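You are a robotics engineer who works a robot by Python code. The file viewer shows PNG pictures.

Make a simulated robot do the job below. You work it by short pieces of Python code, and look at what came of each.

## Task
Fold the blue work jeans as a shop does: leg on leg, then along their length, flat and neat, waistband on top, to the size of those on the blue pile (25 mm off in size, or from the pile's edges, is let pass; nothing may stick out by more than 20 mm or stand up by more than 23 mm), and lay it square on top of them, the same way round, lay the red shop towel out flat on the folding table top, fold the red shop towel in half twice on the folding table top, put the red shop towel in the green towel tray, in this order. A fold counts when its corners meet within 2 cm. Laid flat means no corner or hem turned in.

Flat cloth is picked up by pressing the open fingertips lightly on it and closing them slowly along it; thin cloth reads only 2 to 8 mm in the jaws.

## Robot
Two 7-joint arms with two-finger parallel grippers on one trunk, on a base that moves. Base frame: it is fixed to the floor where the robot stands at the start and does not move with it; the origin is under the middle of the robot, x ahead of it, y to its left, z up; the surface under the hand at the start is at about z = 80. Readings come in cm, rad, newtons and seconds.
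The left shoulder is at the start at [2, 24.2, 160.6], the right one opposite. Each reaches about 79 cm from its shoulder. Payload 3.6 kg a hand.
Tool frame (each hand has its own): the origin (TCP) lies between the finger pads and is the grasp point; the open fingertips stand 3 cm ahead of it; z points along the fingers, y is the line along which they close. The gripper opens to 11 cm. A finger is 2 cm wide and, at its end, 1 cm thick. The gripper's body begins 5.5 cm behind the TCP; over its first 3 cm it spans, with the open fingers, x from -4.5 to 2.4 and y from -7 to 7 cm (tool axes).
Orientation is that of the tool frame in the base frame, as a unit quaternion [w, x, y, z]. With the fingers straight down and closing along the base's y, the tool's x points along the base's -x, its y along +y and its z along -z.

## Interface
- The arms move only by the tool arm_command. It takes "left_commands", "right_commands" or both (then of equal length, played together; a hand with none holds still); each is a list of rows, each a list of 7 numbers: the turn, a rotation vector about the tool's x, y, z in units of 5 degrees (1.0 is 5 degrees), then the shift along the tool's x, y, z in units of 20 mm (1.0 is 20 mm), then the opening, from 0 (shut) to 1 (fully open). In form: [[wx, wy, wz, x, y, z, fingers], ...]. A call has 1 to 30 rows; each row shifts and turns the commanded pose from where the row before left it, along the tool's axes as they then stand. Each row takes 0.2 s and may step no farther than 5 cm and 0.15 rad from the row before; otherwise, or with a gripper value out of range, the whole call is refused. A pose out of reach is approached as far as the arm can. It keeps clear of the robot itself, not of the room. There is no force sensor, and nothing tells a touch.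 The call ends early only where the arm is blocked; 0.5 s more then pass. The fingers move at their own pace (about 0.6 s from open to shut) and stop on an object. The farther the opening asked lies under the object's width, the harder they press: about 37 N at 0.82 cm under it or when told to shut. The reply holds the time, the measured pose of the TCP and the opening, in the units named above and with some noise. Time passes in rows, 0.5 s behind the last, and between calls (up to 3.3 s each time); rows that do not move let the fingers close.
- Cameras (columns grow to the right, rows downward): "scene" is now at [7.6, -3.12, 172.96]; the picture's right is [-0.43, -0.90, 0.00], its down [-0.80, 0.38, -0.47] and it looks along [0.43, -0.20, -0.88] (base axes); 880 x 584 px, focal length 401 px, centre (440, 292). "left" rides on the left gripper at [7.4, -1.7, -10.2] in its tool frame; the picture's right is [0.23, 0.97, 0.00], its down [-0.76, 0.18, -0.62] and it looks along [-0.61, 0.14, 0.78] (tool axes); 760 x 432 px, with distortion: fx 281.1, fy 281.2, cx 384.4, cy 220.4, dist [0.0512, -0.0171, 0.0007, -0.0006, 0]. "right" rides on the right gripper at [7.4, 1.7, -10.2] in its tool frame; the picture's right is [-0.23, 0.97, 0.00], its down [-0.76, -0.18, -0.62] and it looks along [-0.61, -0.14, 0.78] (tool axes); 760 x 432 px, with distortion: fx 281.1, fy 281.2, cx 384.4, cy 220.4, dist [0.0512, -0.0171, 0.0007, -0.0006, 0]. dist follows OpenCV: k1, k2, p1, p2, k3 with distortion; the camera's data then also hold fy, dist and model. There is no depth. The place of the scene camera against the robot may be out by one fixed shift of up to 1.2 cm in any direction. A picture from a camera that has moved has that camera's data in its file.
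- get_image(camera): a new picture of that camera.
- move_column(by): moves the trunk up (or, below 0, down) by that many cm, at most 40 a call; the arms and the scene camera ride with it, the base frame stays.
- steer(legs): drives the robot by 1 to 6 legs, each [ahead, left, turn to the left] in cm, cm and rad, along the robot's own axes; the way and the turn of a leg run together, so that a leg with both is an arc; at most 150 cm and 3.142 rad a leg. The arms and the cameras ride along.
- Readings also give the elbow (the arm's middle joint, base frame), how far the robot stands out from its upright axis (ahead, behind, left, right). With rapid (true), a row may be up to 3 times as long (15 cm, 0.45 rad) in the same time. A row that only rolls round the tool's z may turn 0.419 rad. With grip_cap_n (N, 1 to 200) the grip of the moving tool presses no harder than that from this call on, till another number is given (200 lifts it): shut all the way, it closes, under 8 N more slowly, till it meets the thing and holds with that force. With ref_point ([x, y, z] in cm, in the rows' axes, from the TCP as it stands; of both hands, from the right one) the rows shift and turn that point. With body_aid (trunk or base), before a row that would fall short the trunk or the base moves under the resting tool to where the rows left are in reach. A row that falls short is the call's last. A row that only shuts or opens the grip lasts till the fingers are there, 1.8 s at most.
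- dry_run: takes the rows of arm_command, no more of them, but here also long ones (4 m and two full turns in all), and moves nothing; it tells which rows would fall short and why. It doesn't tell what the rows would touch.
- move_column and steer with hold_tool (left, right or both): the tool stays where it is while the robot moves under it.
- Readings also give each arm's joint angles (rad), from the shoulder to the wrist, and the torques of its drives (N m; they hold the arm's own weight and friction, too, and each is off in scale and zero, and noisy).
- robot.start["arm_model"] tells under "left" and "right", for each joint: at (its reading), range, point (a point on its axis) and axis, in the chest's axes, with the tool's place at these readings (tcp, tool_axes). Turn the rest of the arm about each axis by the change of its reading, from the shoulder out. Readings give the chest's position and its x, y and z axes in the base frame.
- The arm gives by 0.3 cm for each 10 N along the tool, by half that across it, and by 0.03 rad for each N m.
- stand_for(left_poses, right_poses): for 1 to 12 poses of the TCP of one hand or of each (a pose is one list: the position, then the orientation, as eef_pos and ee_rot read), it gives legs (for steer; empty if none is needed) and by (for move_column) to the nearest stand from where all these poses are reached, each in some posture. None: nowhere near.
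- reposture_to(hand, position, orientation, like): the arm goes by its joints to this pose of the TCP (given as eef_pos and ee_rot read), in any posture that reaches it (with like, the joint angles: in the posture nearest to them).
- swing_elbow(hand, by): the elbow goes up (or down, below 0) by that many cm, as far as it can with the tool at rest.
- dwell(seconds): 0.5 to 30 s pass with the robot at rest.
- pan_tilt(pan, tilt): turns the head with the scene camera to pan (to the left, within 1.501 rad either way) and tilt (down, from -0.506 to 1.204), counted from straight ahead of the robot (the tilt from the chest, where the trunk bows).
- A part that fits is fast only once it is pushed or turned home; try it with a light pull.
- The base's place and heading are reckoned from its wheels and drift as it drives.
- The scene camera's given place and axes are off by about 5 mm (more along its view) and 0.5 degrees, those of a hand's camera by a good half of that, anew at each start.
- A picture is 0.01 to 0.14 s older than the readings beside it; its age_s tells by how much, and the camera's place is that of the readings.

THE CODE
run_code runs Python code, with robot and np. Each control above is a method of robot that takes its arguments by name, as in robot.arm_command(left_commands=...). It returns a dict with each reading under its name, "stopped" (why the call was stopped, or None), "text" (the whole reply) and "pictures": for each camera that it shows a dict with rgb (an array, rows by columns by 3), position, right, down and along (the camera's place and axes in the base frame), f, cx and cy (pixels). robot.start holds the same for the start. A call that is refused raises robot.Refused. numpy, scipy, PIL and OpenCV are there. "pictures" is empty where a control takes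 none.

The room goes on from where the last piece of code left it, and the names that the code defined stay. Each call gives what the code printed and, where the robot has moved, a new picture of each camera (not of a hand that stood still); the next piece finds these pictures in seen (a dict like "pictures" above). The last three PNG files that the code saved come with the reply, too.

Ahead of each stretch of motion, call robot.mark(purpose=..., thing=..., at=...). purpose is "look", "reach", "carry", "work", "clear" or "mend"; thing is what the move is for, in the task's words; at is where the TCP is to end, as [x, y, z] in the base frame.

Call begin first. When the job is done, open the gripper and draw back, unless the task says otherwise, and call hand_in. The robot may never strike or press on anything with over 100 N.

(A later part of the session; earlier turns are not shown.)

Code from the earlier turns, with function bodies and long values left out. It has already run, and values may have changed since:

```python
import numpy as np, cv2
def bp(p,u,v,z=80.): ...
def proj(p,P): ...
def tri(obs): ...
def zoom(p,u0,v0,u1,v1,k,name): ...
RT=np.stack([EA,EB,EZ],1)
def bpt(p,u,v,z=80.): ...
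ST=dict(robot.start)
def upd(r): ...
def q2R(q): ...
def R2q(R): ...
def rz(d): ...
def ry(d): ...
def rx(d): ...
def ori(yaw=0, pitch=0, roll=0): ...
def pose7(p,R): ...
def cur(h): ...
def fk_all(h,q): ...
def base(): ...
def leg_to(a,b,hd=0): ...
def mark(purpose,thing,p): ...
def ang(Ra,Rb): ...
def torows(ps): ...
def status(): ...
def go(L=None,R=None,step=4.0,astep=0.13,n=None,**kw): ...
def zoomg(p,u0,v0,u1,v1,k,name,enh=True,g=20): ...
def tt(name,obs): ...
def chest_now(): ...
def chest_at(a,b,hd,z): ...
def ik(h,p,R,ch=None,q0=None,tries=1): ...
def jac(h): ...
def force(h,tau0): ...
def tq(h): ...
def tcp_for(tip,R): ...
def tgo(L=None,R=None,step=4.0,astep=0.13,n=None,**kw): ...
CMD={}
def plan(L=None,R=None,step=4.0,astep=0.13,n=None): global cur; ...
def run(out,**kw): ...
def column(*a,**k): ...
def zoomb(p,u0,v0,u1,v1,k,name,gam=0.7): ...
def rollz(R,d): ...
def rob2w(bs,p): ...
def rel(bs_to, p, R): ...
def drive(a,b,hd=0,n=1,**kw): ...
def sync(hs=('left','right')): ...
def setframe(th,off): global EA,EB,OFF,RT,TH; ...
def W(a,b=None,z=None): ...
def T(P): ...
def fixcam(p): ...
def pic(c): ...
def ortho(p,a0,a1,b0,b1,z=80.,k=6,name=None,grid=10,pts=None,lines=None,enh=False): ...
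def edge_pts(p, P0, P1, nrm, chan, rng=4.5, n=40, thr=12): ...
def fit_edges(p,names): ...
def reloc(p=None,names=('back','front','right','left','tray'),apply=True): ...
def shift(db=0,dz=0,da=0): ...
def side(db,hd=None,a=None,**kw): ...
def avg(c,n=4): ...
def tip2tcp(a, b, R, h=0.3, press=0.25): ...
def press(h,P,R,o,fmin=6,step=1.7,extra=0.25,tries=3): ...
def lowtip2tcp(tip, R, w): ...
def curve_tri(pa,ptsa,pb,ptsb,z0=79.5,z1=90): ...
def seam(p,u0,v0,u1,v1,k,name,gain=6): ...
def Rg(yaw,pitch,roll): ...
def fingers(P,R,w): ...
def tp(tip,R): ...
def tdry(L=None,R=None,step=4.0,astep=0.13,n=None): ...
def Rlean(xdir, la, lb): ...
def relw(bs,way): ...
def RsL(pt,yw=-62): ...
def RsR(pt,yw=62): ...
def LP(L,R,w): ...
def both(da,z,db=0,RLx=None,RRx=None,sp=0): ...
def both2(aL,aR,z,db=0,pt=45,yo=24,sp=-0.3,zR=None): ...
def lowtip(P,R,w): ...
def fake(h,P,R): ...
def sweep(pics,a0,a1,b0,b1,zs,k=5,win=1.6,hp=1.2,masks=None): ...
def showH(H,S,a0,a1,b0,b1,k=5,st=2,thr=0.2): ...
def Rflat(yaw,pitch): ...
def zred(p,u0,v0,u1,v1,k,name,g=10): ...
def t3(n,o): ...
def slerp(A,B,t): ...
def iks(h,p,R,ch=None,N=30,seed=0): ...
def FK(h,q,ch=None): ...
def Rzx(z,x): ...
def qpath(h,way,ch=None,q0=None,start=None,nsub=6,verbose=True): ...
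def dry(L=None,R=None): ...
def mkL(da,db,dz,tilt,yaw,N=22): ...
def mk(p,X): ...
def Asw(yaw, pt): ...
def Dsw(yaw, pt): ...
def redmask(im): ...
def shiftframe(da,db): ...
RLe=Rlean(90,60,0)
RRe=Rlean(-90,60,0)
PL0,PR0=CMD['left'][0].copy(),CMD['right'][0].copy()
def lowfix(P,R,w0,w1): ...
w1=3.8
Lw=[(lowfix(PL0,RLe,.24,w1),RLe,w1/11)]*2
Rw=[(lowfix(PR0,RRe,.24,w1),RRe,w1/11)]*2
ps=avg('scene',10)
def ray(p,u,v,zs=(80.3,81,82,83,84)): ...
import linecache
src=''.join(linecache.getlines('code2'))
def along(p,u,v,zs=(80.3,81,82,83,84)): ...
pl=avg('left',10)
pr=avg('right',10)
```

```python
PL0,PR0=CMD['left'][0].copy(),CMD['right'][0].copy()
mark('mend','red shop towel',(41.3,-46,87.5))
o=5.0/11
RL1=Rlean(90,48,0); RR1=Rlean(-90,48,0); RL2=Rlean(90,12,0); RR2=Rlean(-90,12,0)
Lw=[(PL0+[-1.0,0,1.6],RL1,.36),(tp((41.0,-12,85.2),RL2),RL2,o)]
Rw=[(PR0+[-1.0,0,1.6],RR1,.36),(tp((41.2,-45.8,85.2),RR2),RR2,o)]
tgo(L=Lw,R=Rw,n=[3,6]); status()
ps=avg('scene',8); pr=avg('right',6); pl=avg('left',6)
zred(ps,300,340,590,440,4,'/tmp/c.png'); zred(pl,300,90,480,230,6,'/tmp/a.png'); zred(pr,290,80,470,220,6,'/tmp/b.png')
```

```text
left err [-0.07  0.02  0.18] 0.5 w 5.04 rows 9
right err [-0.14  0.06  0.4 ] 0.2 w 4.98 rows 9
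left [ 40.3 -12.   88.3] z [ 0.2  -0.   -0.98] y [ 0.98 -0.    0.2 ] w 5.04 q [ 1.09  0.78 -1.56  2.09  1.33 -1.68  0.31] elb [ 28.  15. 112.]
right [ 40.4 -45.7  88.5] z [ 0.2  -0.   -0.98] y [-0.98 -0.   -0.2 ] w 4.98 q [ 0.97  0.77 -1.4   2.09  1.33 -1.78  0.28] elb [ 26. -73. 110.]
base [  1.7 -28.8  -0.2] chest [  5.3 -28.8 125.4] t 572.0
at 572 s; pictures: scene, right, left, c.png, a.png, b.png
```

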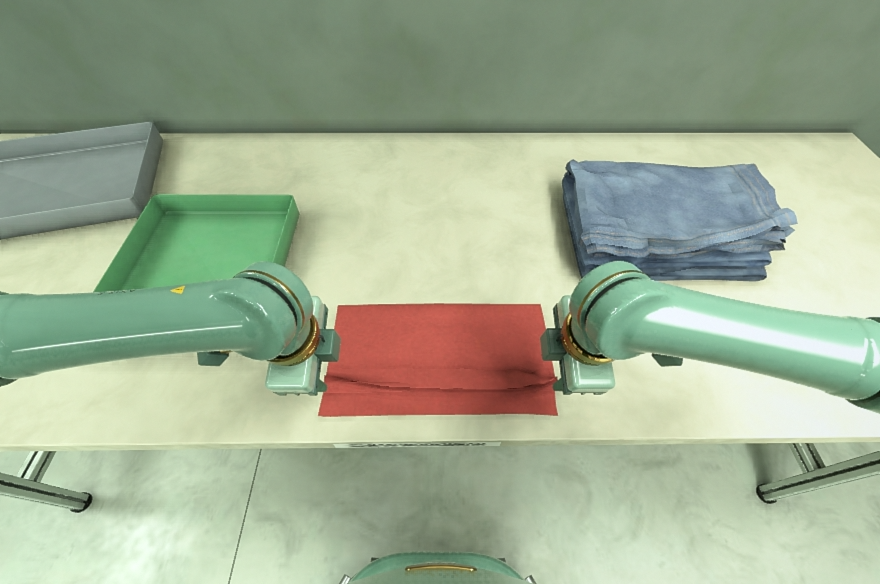

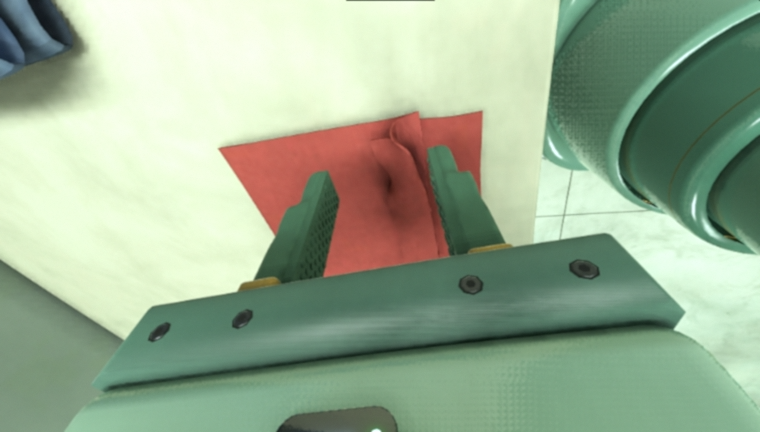

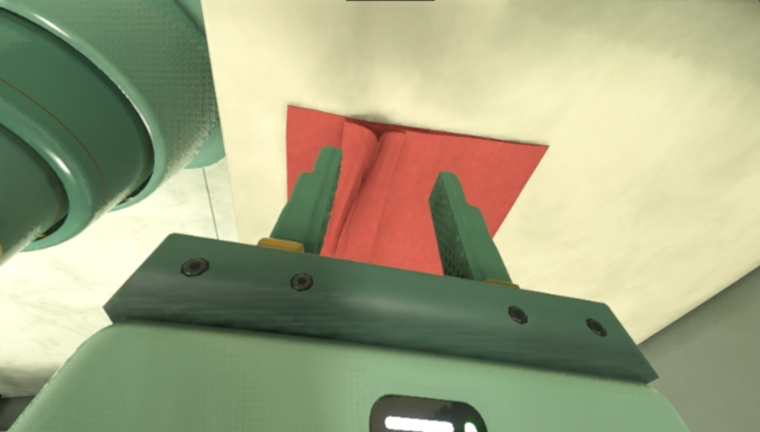

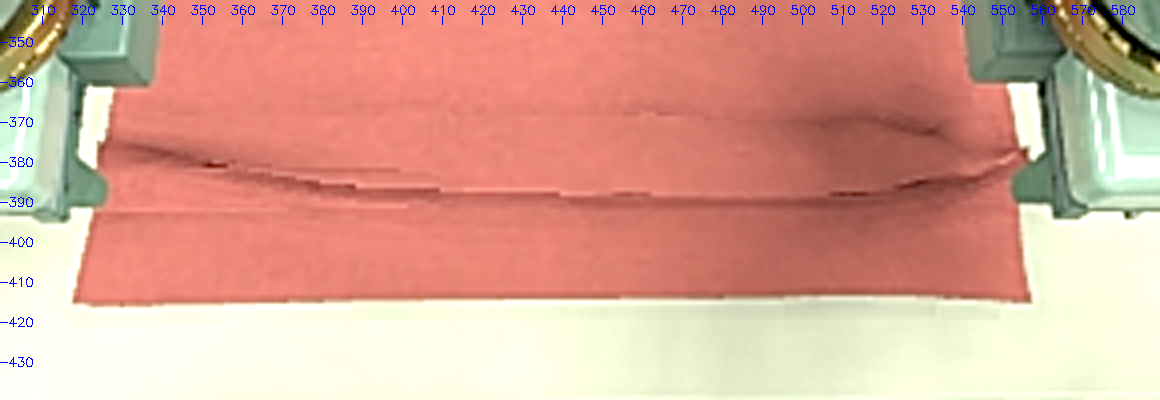

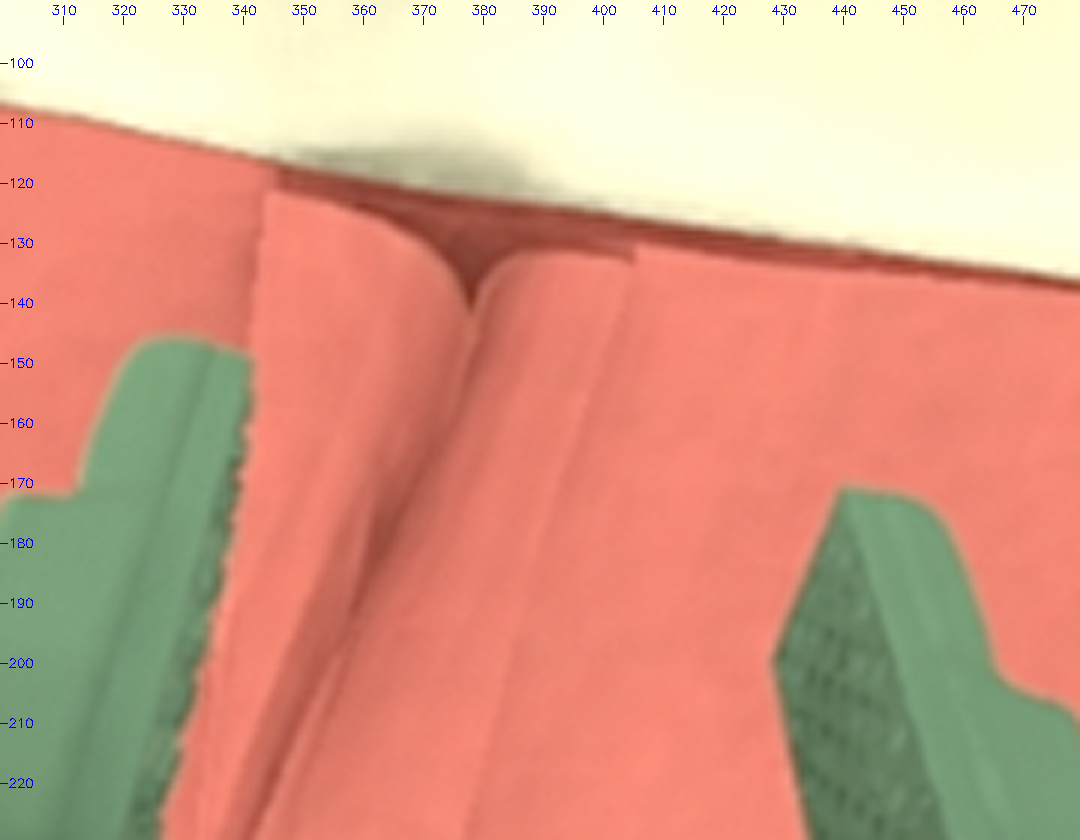

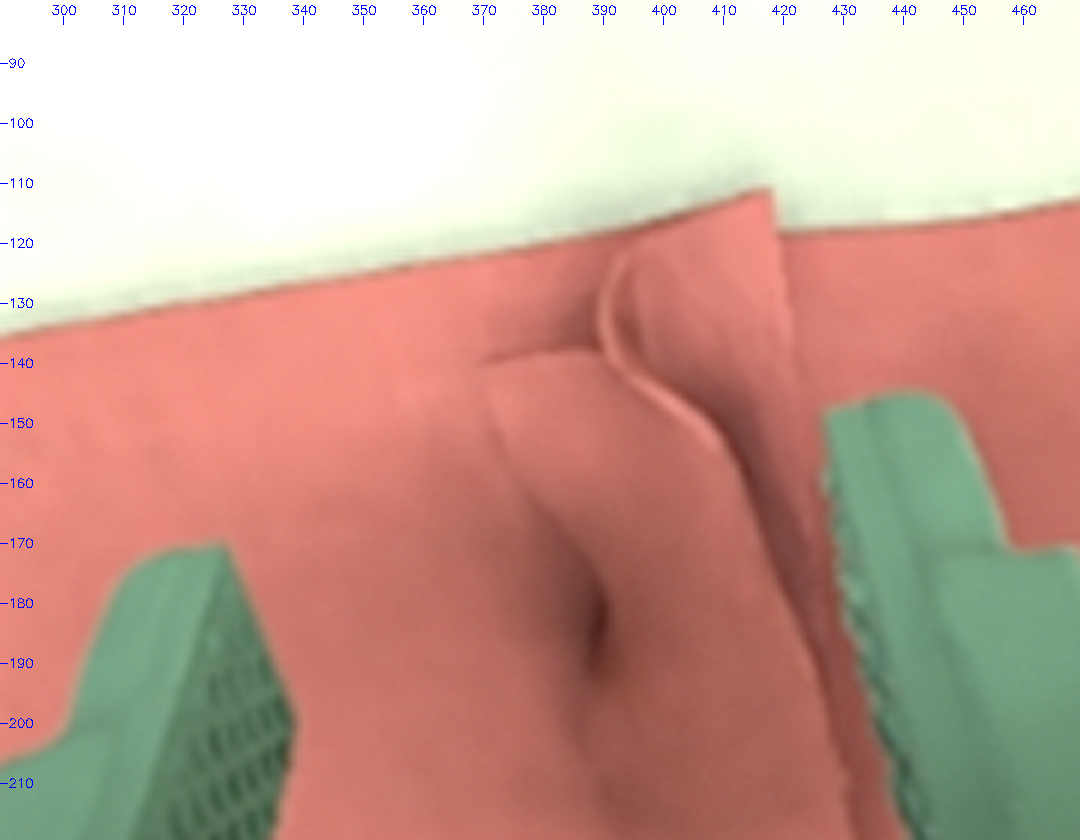

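```python
for nm,p,uv in (('L cusp',pl,(378,142)),('L corner',pl,(405,132.5)),('L crease',pl,(344,121.5)),('R corner',pr,(370,140)),('R cusp',pr,(391,138)),('R cusp2',pr,(408,152)),('R crease',pr,(418,111)),('R hem',pr,(390,178))):
    print(nm,along(p,*uv,zs=(80.5,81.5,82.5,83)))
print('lower corners',bpt(pl,287,104,80.15),bpt(pr,482.5,111,80.15),'fold',bpt(pl,549,146,80.3),bpt(pr,219,149,80.3))
zred(ps,305,355,365,400,14,'/tmp/a.png'); zred(ps,510,355,570,400,14,'/tmp/b.png')
```

```text
L cusp [([41.6, -12.1, 80.5], [332.0, 375.0]), ([41.3, -11.7, 81.5], [328.0, 374.0]), ([41.0, -11.3, 82.5], [324.0, 373.0]), ([40.9, -11.0, 83.0], [321.0, 372.0])]
L corner [([43.2, -11.2, 80.5], [328.0, 366.0]), ([42.9, -10.8, 81.5], [324.0, 365.0]), ([42.5, -10.5, 82.5], [320.0, 364.0]), ([42.3, -10.3, 83.0], [318.0, 364.0])]
L crease [([39.2, -11.1, 80.5], [323.0, 390.0]), ([39.0, -10.7, 81.5], [319.0, 388.0]), ([38.9, -10.4, 82.5], [315.0, 386.0]), ([38.8, -10.2, 83.0], [313.0, 386.0])]
R corner [([43.2, -45.9, 80.5], [548.0, 366.0]), ([42.8, -46.3, 81.5], [552.0, 365.0]), ([42.5, -46.7, 82.5], [557.0, 364.0]), ([42.3, -46.9, 83.0], [559.0, 364.0])]
R cusp [([41.7, -45.8, 80.5], [549.0, 374.0]), ([41.5, -46.2, 81.5], [553.0, 373.0]), ([41.2, -46.7, 82.5], [558.0, 372.0]), ([41.0, -46.9, 83.0], [560.0, 372.0])]
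R cusp2 [([40.8, -44.7, 80.5], [542.0, 380.0]), ([40.5, -45.2, 81.5], [547.0, 379.0]), ([40.3, -45.6, 82.5], [552.0, 378.0]), ([40.2, -45.9, 83.0], [555.0, 377.0])]
R crease [([39.7, -47.3, 80.5], [561.0, 387.0]), ([39.5, -47.6, 81.5], [564.0, 385.0]), ([39.4, -48.0, 82.5], [569.0, 383.0]), ([39.3, -48.1, 83.0], [571.0, 382.0])]
R hem [([42.5, -42.8, 80.5], [529.0, 370.0]), ([42.2, -43.4, 81.5], [534.0, 369.0]), ([41.8, -44.0, 82.5], [540.0, 368.0]), ([41.7, -44.3, 83.0], [542.0, 368.0])]
lower corners [ 35.8 -10.7  80.2] [ 36.  -46.5  80.2] fold [ 55.1 -10.8  80.3] [ 55.8 -46.7  80.3]
at 572 s; pictures: a.png, b.png
```

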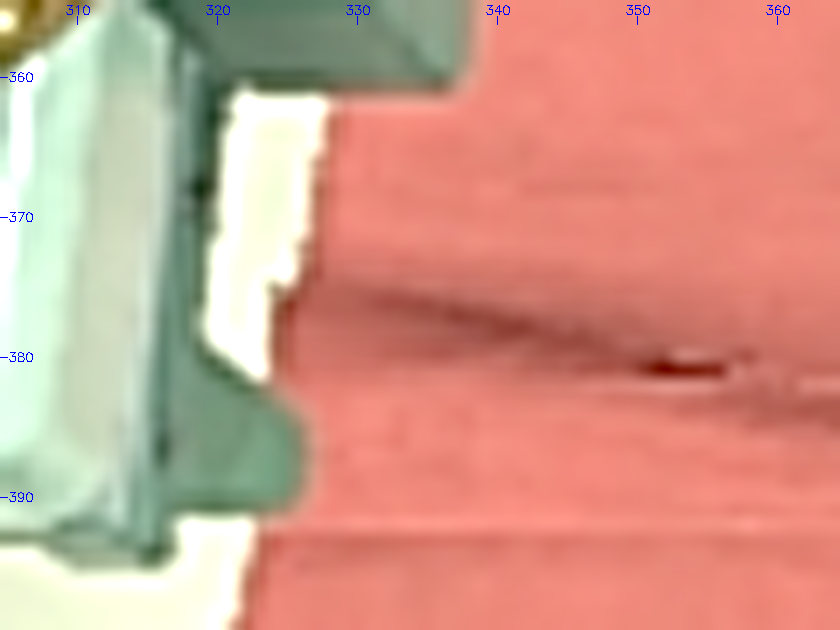

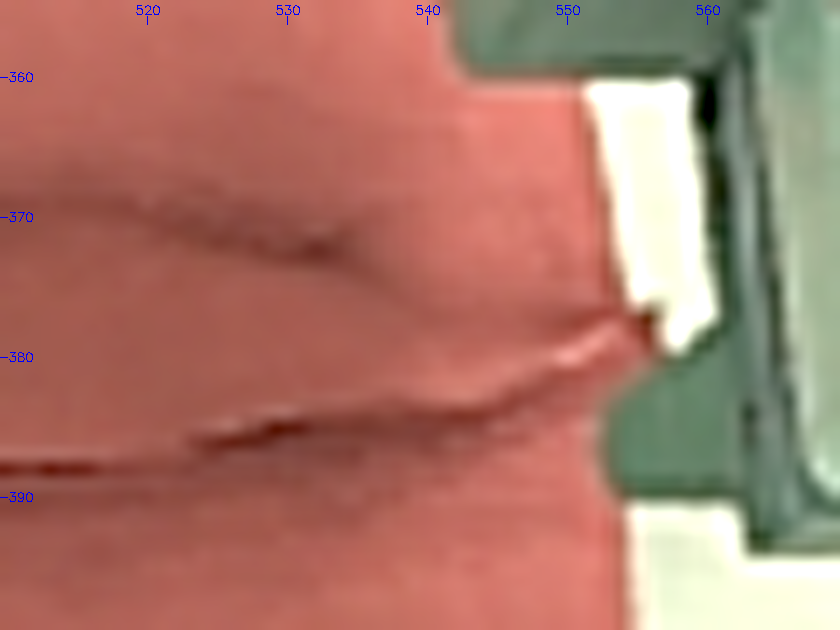

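```python
def neartip(a,b,z,R,w):
    # TCP so that the inner lower edge of the robot-side finger is at (a,b,z)
    s=np.sign(R[0,1]) if abs(R[0,1])>0.2 else np.sign(R[2,1]); y=s*R[:,1]
    return np.array([a,b,z])-3*R[:,2]+y*w/2
RL3=Rlean(90,6,0); RR3=Rlean(-90,6,0)
bL,bR=-12.1,-45.0
Lw=[(neartip(39.0,bL,81.15,RL3,4.6),RL3,4.6/11),(neartip(40.7,bL,81.1,RL3,0.2),RL3,0),(neartip(40.7,bL,81.1,RL3,0.2),RL3,0)]
Rw=[(neartip(39.0,bR,81.15,RR3,4.6),RR3,4.6/11),(neartip(40.5,bR,81.1,RR3,0.2),RR3,0),(neartip(40.5,bR,81.1,RR3,0.2),RR3,0)]
mark('mend','red shop towel',Rw[-1][0])
tgo(L=Lw,R=Rw,n=[4,6,1]); print(ST['left_gripper_width'],ST['right_gripper_width'])
pr=avg('right',3); pl=avg('left',3); zred(pl,300,90,480,230,6,'/tmp/a.png'); zred(pr,290,80,470,220,6,'/tmp/b.png')
```

```text
left err [-0.25 -0.04  0.06] 0.3 w 0.22 rows 11
right err [-0.01  0.1   0.4 ] 0.3 w 0.26 rows 11
0.22 0.26
at 575 s; pictures: scene, right, left, a.png, b.png
```

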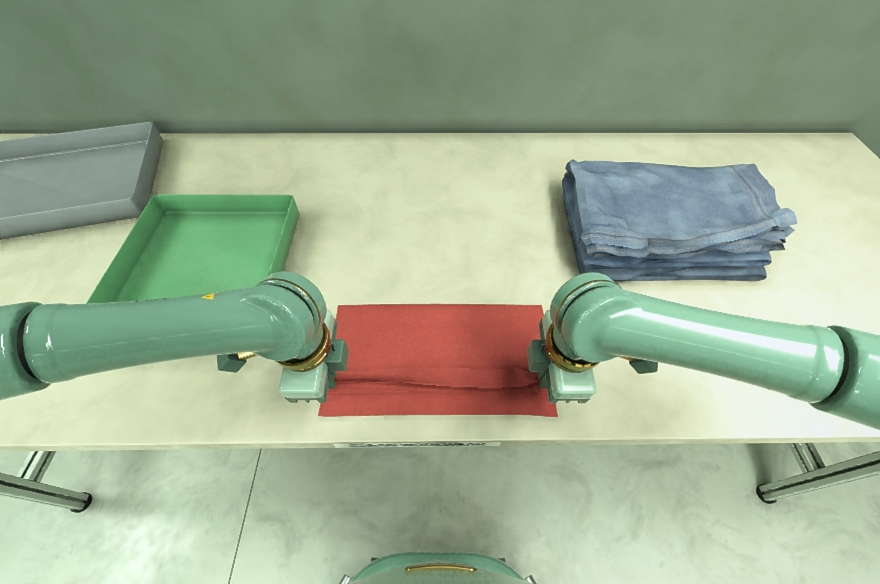

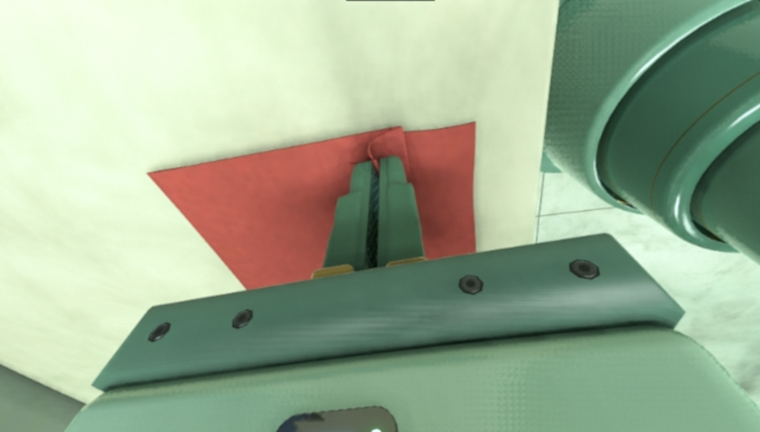

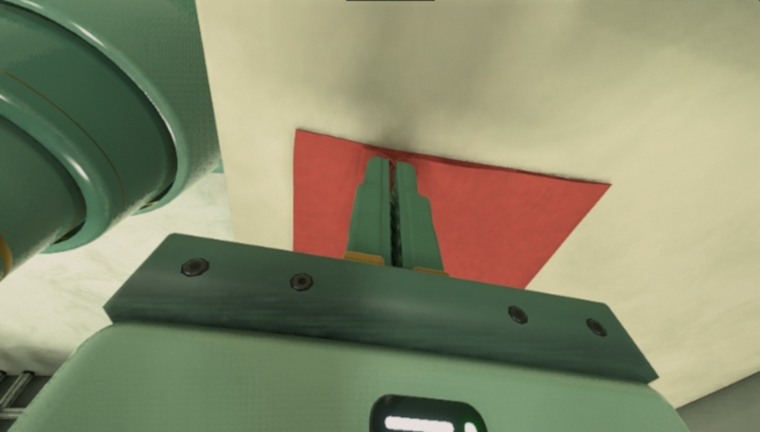

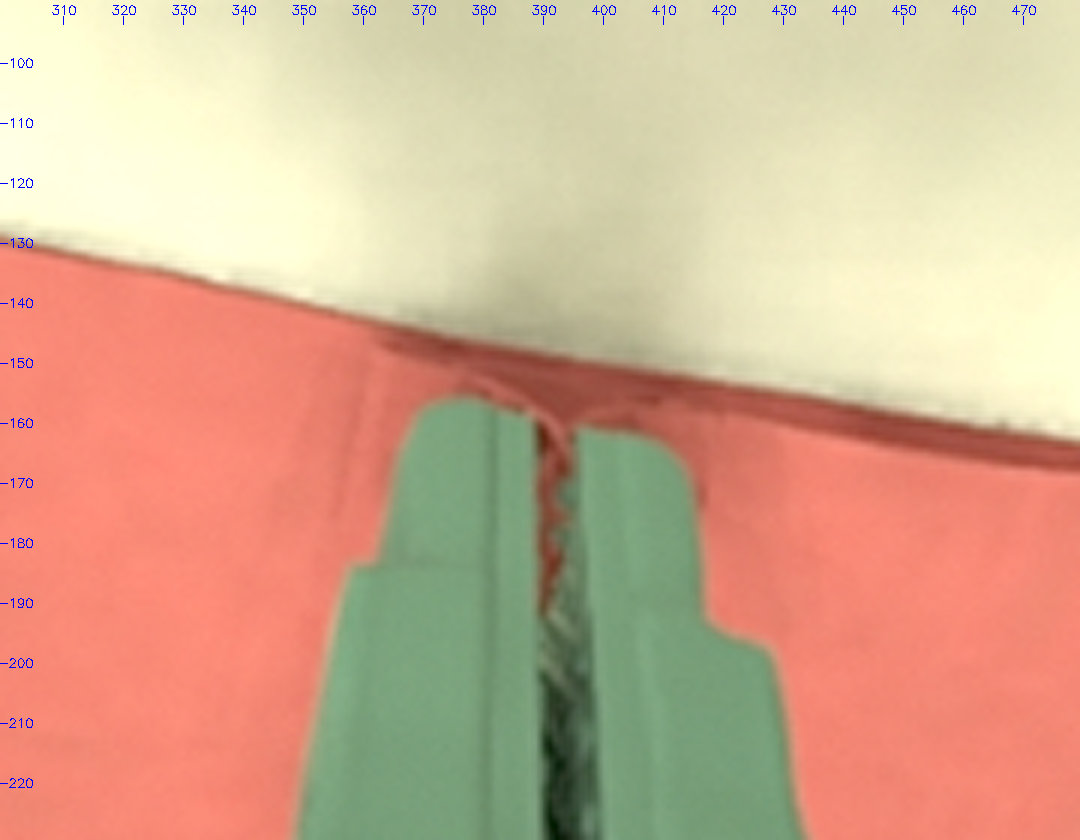

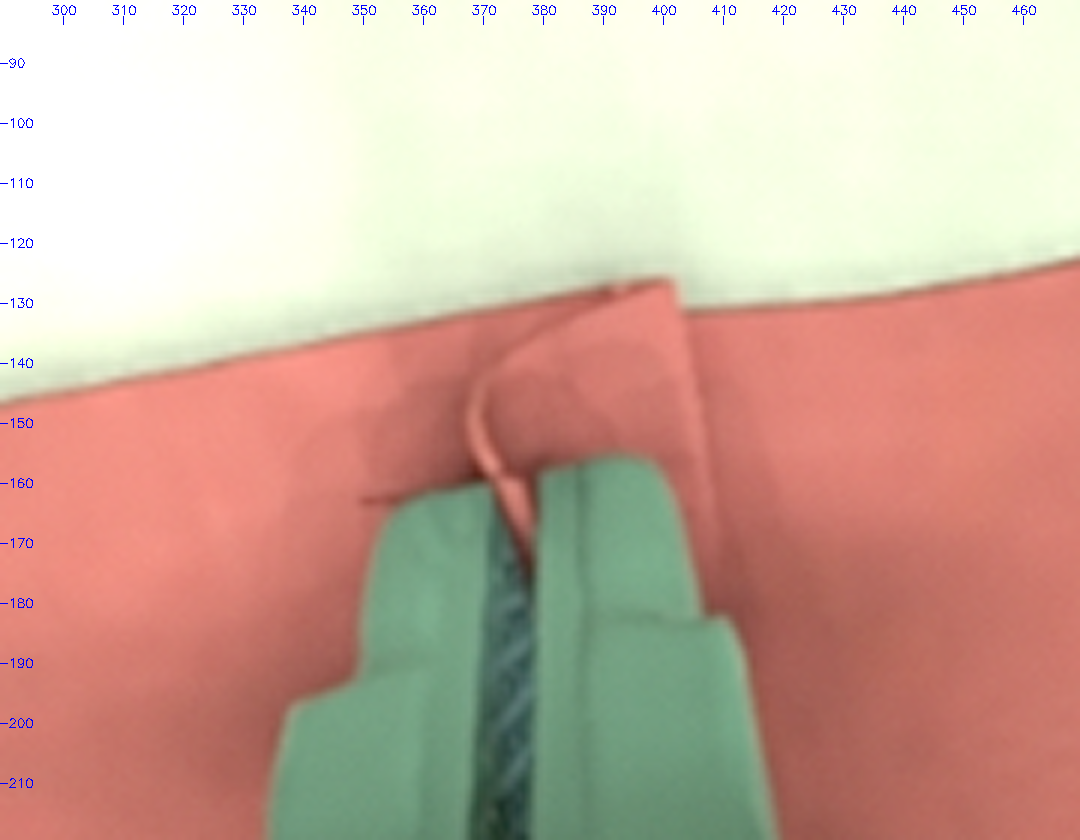

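```python
arc=[((39.4,82.5),24),((37.7,82.3),45),((36.7,81.65),62)]
Lw=[(tp((a,bL+0.1*i,z),Rlean(90,l,0)),Rlean(90,l,0),0) for i,((a,z),l) in enumerate(arc)]
Rw=[(tp((a,bR-0.2*i,z-.15),Rlean(-90,l,0)),Rlean(-90,l,0),0) for i,((a,z),l) in enumerate(arc)]
mark('mend','red shop towel',Rw[-1][0])
tgo(L=Lw,R=Rw,n=[3,3,3]); status()
ps=avg('scene',6); pr=avg('right',4); pl=avg('left',4)
zred(ps,300,290,590,440,4,'/tmp/c.png'); zred(pl,300,90,480,230,6,'/tmp/a.png'); zred(pr,290,80,470,220,6,'/tmp/b.png')
```

```text
left err [-0.14 -0.18  0.07] 0.6 w 0.22 rows 9
right err [-0.12  0.04  0.47] 0.4 w 0.24 rows 9
left [ 33.9 -12.1  83.1] z [ 0.88 -0.01 -0.47] y [0.47 0.   0.88] w 0.22 q [ 0.61  0.76 -1.84  2.09 -0.16 -1.82  0.89] elb [ 19.  15. 103.]
right [ 33.9 -45.4  83.4] z [ 0.88  0.01 -0.47] y [-0.47  0.   -0.88] w 0.24 q [ 0.54  0.76 -1.75  2.09 -0.2  -1.78  0.81] elb [ 17. -72. 103.]
base [  1.7 -28.8  -0.2] chest [  5.3 -28.8 125.4] t 576.9
at 577 s; pictures: scene, right, left, c.png, a.png, b.png
```

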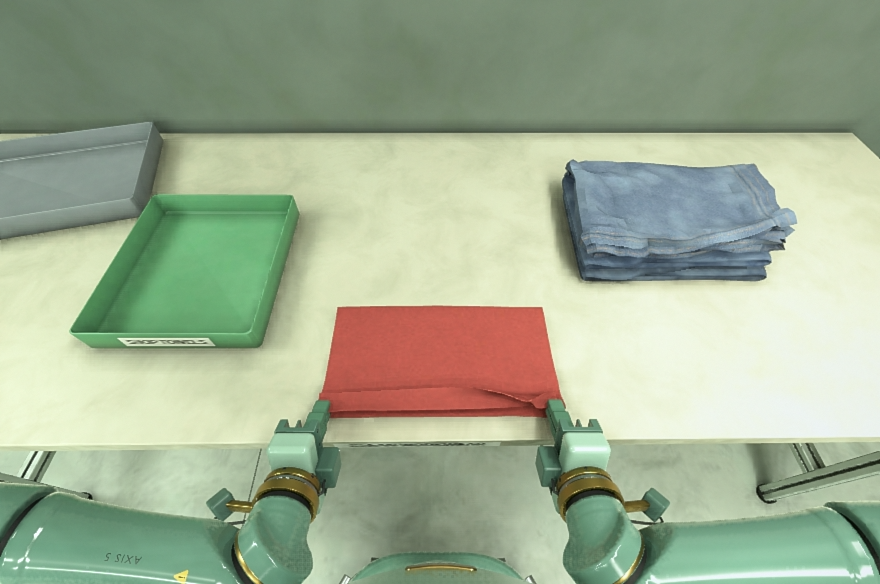

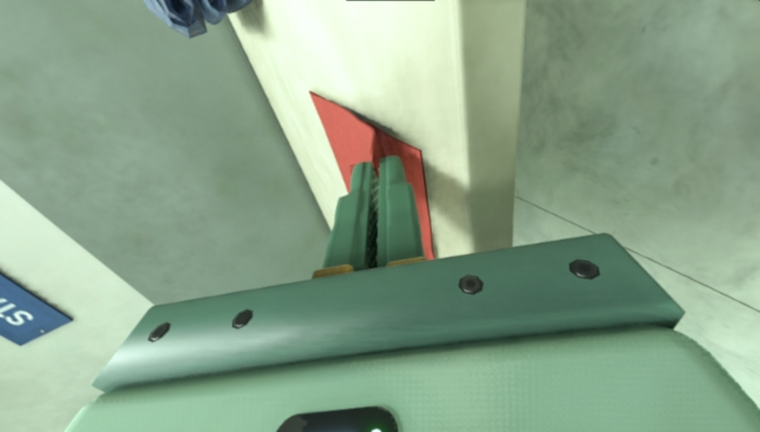

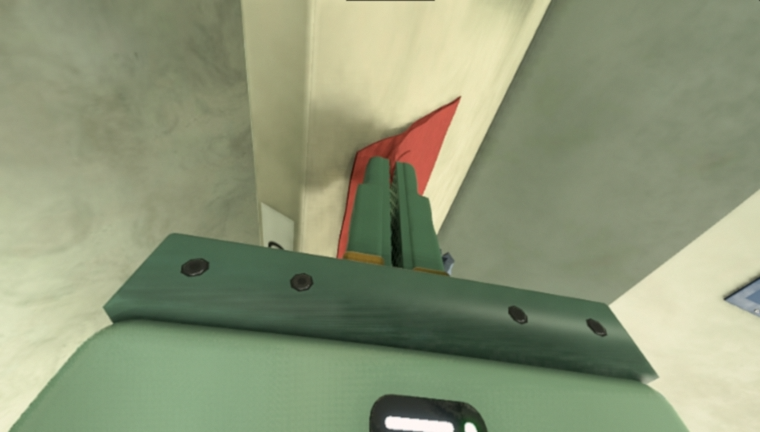

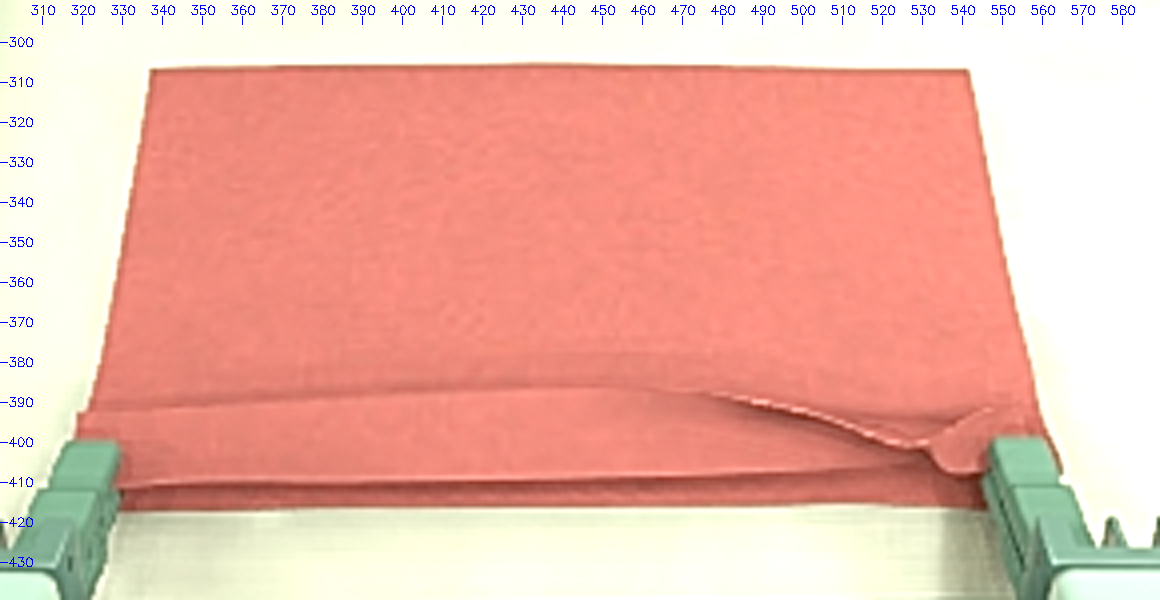

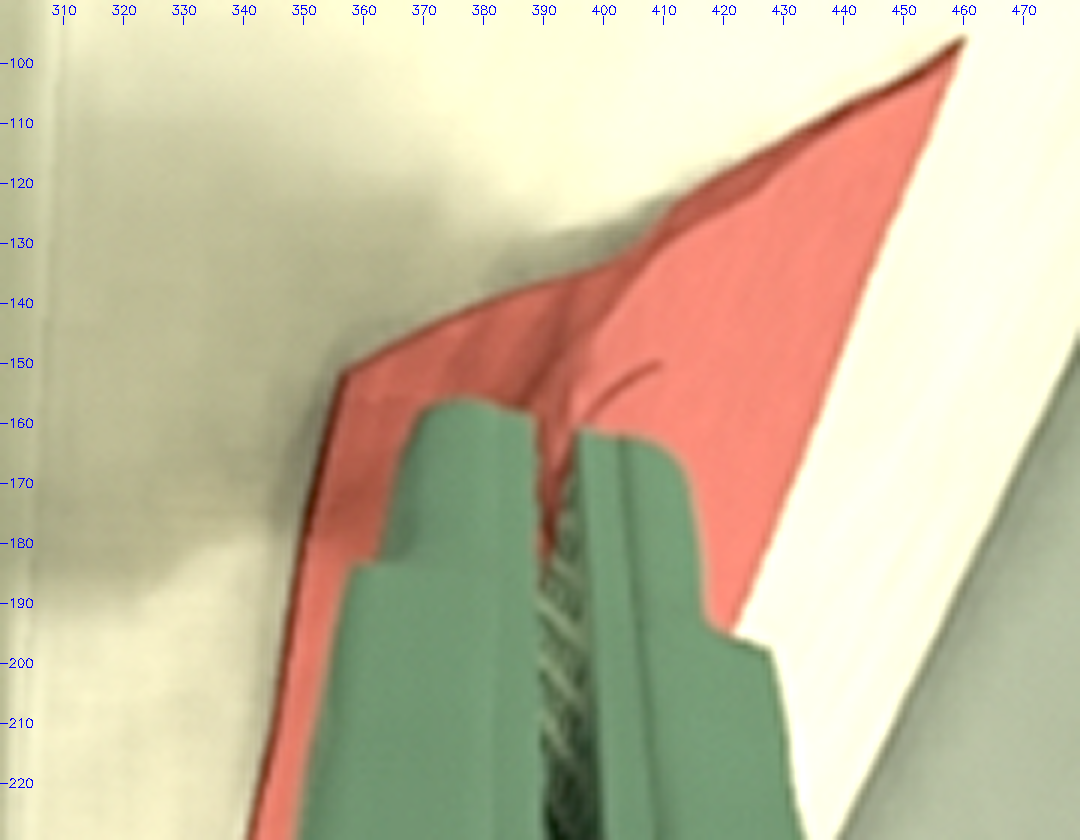

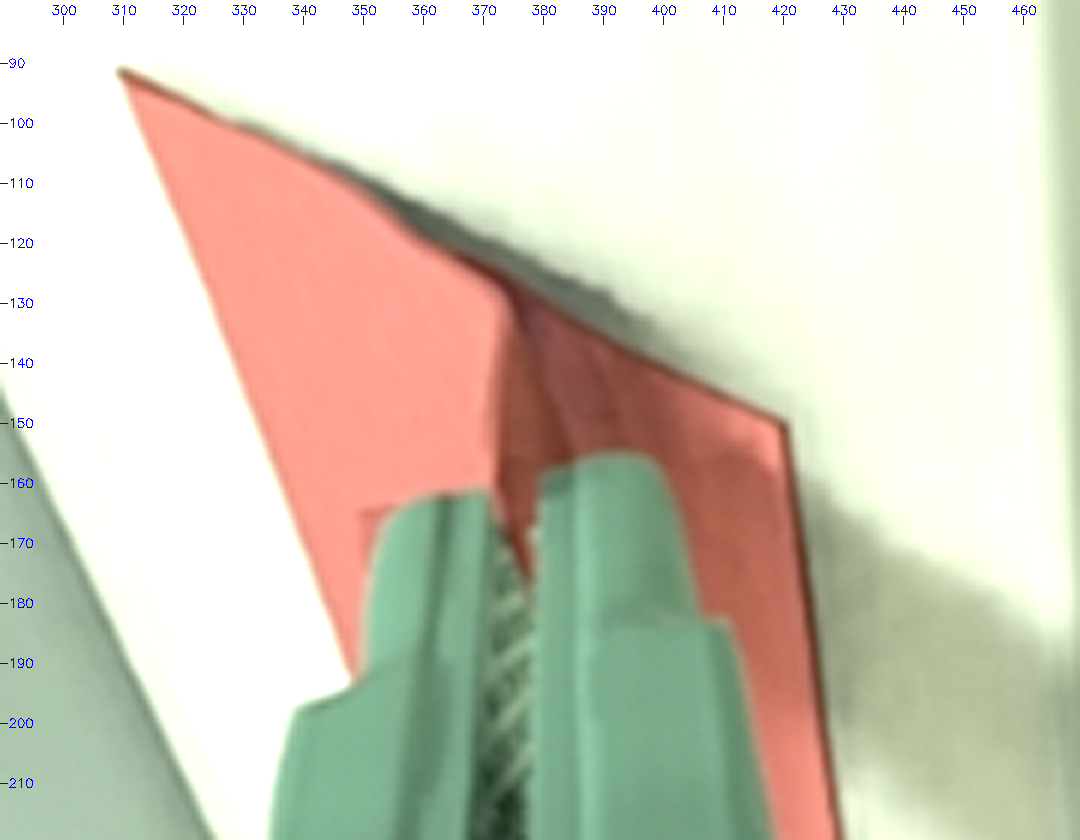

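```python
RLe=Rlean(90,62,0); RRe=Rlean(-90,62,0)
PL0,PR0=CMD['left'][0].copy(),CMD['right'][0].copy()
w1=3.8
Lw=[(lowfix(PL0,RLe,.24,w1),RLe,w1/11)]*2; Rw=[(lowfix(PR0,RRe,.24,w1),RRe,w1/11)]*2
mark('mend','red shop towel',Rw[-1][0])
tgo(L=Lw,R=Rw,n=[5,1]); status()
ps=avg('scene',6); pr=avg('right',4); pl=avg('left',4)
zred(ps,300,340,590,440,4,'/tmp/c.png'); zred(pl,290,90,470,230,6,'/tmp/a.png'); zred(pr,310,80,490,220,6,'/tmp/b.png')
```

```text
left err [-0.29 -0.    0.23] 0.2 w 3.84 rows 6
right err [-0.17 -0.01  0.39] 0.4 w 3.74 rows 6
left [ 34.6 -11.9  84.9] z [ 0.88 -0.   -0.47] y [0.47 0.   0.88] w 3.84 q [ 0.65  0.78 -1.83  2.14 -0.12 -1.84  0.87] elb [ 19.  15. 104.]
right [ 34.7 -45.4  84.9] z [ 0.88  0.   -0.47] y [-0.47 -0.01 -0.88] w 3.74 q [ 0.56  0.77 -1.72  2.14 -0.17 -1.79  0.77] elb [ 17. -73. 103.]
base [  1.7 -28.8  -0.2] chest [  5.3 -28.8 125.4] t 578.6
at 579 s; pictures: scene, right, left, c.png, a.png, b.png
```

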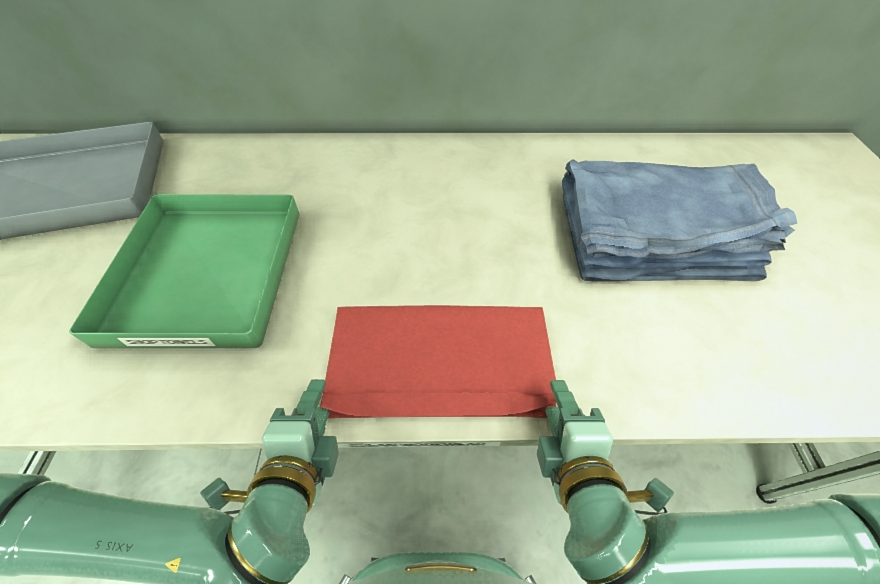

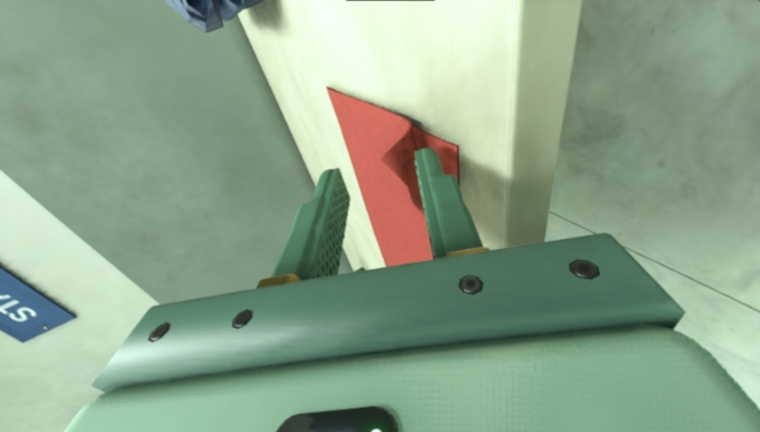

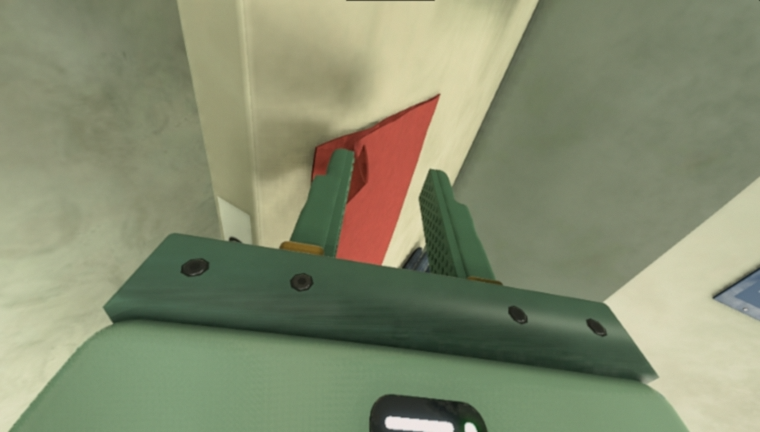

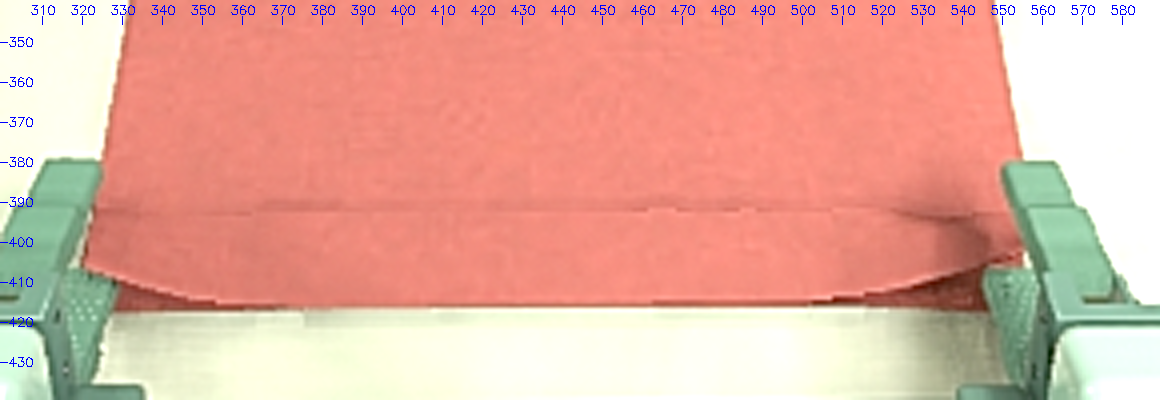

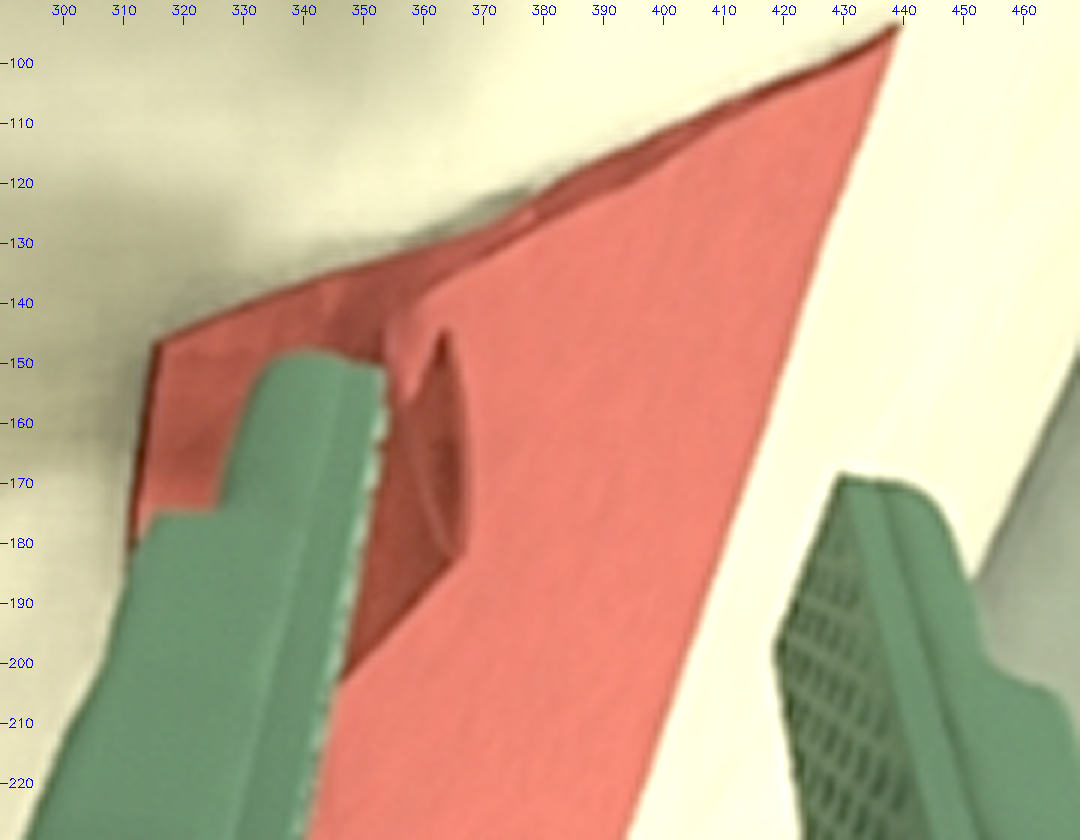

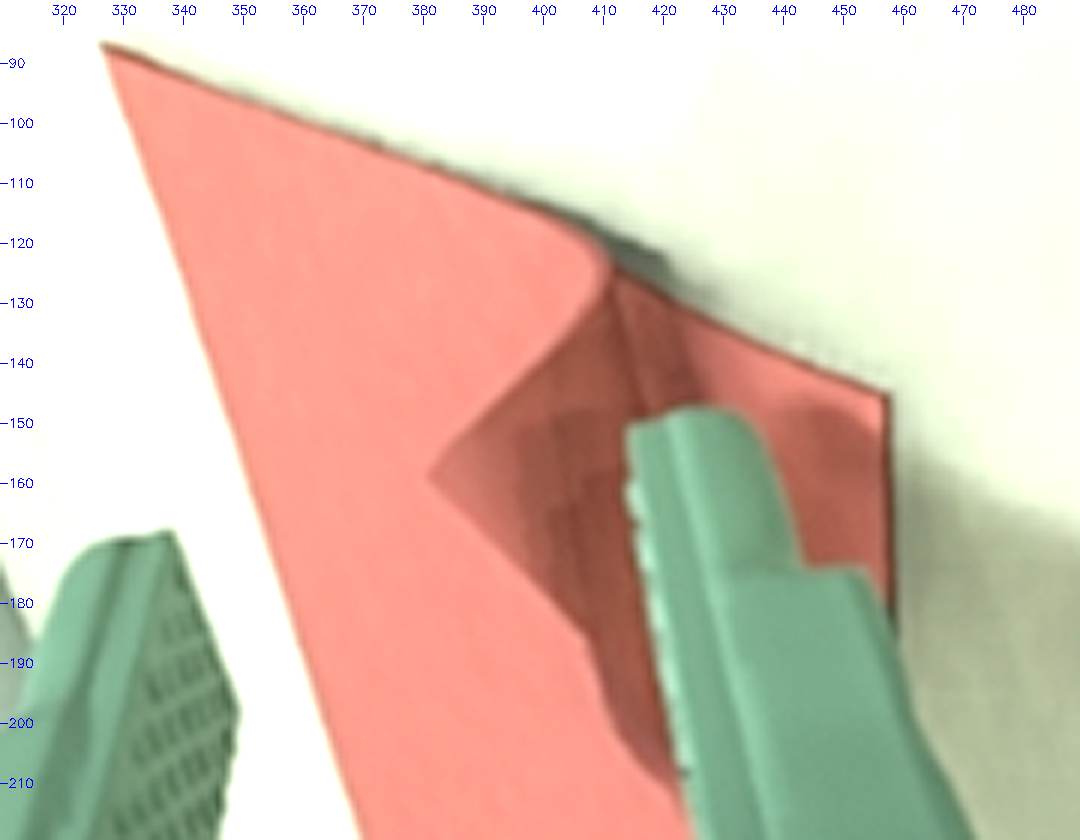

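```python
def atb(p,u,v,b):
    d=RT.T@ray(p,u,v); o=T(p['position']); return (o+d*(b-o[1])/d[1]).round(1)
for nm,p,uv,b in (('L apex',pl,(365,182),-11.2),('L end',pl,(363,144),-11.1),('L crease',pl,(357,140),-11.1),('R apex',pr,(381,158),-46.4),('R crease',pr,(411,124),-46.8),('R ridge2',pr,(407,186),-44)):
    print(nm,atb(p,*uv,b), along(p,*uv,zs=(81,82,83)))
for h in ('left','right'):
    P,R=cur(h); w=ST[h+'_gripper_width']; print(h,(P+3*R[:,2]-w/2*R[:,1]).round(1),(P+3*R[:,2]+w/2*R[:,1]).round(1))
print(bpt(pl,315,147,80.15),bpt(pr,457,145,80.15),bpt(pl,439,94,80.3),bpt(pr,326,87,80.3))
```

```text
L apex [ 35.1 -11.2  83.4] [([40.3, -14.6, 81.0], [347.0, 382.0]), ([38.1, -13.2, 82.0], [334.0, 393.0]), ([35.9, -11.7, 83.0], [320.0, 405.0])]
L end [ 38.3 -11.1  81.3] [([38.8, -11.4, 81.0], [324.0, 391.0]), ([36.8, -10.4, 82.0], [313.0, 401.0]), ([34.9, -9.4, 83.0], [302.0, 412.0])]
L crease [ 38.5 -11.1  80.8] [([38.0, -10.9, 81.0], [320.0, 396.0]), ([36.2, -10.0, 82.0], [310.0, 405.0]), ([34.3, -9.1, 83.0], [299.0, 416.0])]
R apex [ 37.4 -46.4  83.3] [([43.3, -43.4, 81.0], [533.0, 364.0]), ([40.7, -44.7, 82.0], [545.0, 376.0]), ([38.1, -46.1, 83.0], [558.0, 390.0])]
R crease [ 38.8 -46.8  80.4] [([37.8, -47.2, 81.0], [563.0, 397.0]), ([36.0, -48.0, 82.0], [572.0, 407.0]), ([34.2, -48.8, 83.0], [583.0, 417.0])]
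R ridge2 [ 37.6 -44.   82.1] [([39.8, -42.5, 81.0], [530.0, 385.0]), ([37.7, -43.9, 82.0], [542.0, 395.0]), ([35.6, -45.4, 83.0], [557.0, 407.0])]
left [ 36.3 -11.9  81.8] [ 38.1 -11.9  85.1]
right [ 38.2 -45.4  85.1] [ 36.5 -45.4  81.8]
[ 35.5 -10.9  80.2] [ 35.3 -46.4  80.2] [ 54.4 -10.7  80.3] [ 54.9 -46.9  80.3]
at 579 s; pictures: none, as the robot has not moved
```

```python
PL1=PL0+[0.3,0,-0.1]; PR1=PR0+[1.5,0,-0.3]
mark('mend','red shop towel',tp((47,-45.3,102.3),Rlean(-90,30,0)))
tgo(L=[(lowfix(PL1,RLe,.24,3.6),RLe,3.6/11),(PL1,RLe,0),(PL1,RLe,0)],R=[(lowfix(PR1,RRe,.24,3.6),RRe,3.6/11),(PR1,RRe,0),(PR1,RRe,0)],n=[2,5,1])
print(ST['left_gripper_width'],ST['right_gripper_width'])
assert min(ST['left_gripper_width'],ST['right_gripper_width'])>0.1
bL,bR=-11.9,-45.3
arc=[((38.5,85.5),55),((42,92),42),((46,98),32),((47,101.8),30)]
Lw=[(tp((a,bL,z),Rlean(90,l,0)),Rlean(90,l,0),0) for (a,z),l in arc]
Rw=[(tp((a+.6,bR,z-.9*i/3),Rlean(-90,l,0)),Rlean(-90,l,0),0) for i,((a,z),l) in enumerate(arc)]
tgo(L=Lw,R=Rw,n=[2,3,3,2]); status()
ps=avg('scene',4); pr=avg('right',4); pl=avg('left',4)
zred(pl,290,70,470,210,6,'/tmp/a.png'); zred(pr,290,70,470,210,6,'/tmp/b.png')
```

```text
left err [-0.33 -0.12  0.1 ] 0.3 w 0.24 rows 8
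right err [-0.11  0.11  0.19] 0.2 w 0.01 rows 8
0.24 0.01
Traceback (most recent call last):
  File "code252", line 6, in <module>
    assert min(ST['left_gripper_width'],ST['right_gripper_width'])>0.1
           ^^^^^^^^^^^^^^^^^^^^^^^^^^^^^^^^^^^^^^^^^^^^^^^^^^^^^^^^^^^
AssertionError
at 580 s; pictures: scene, right, left
```

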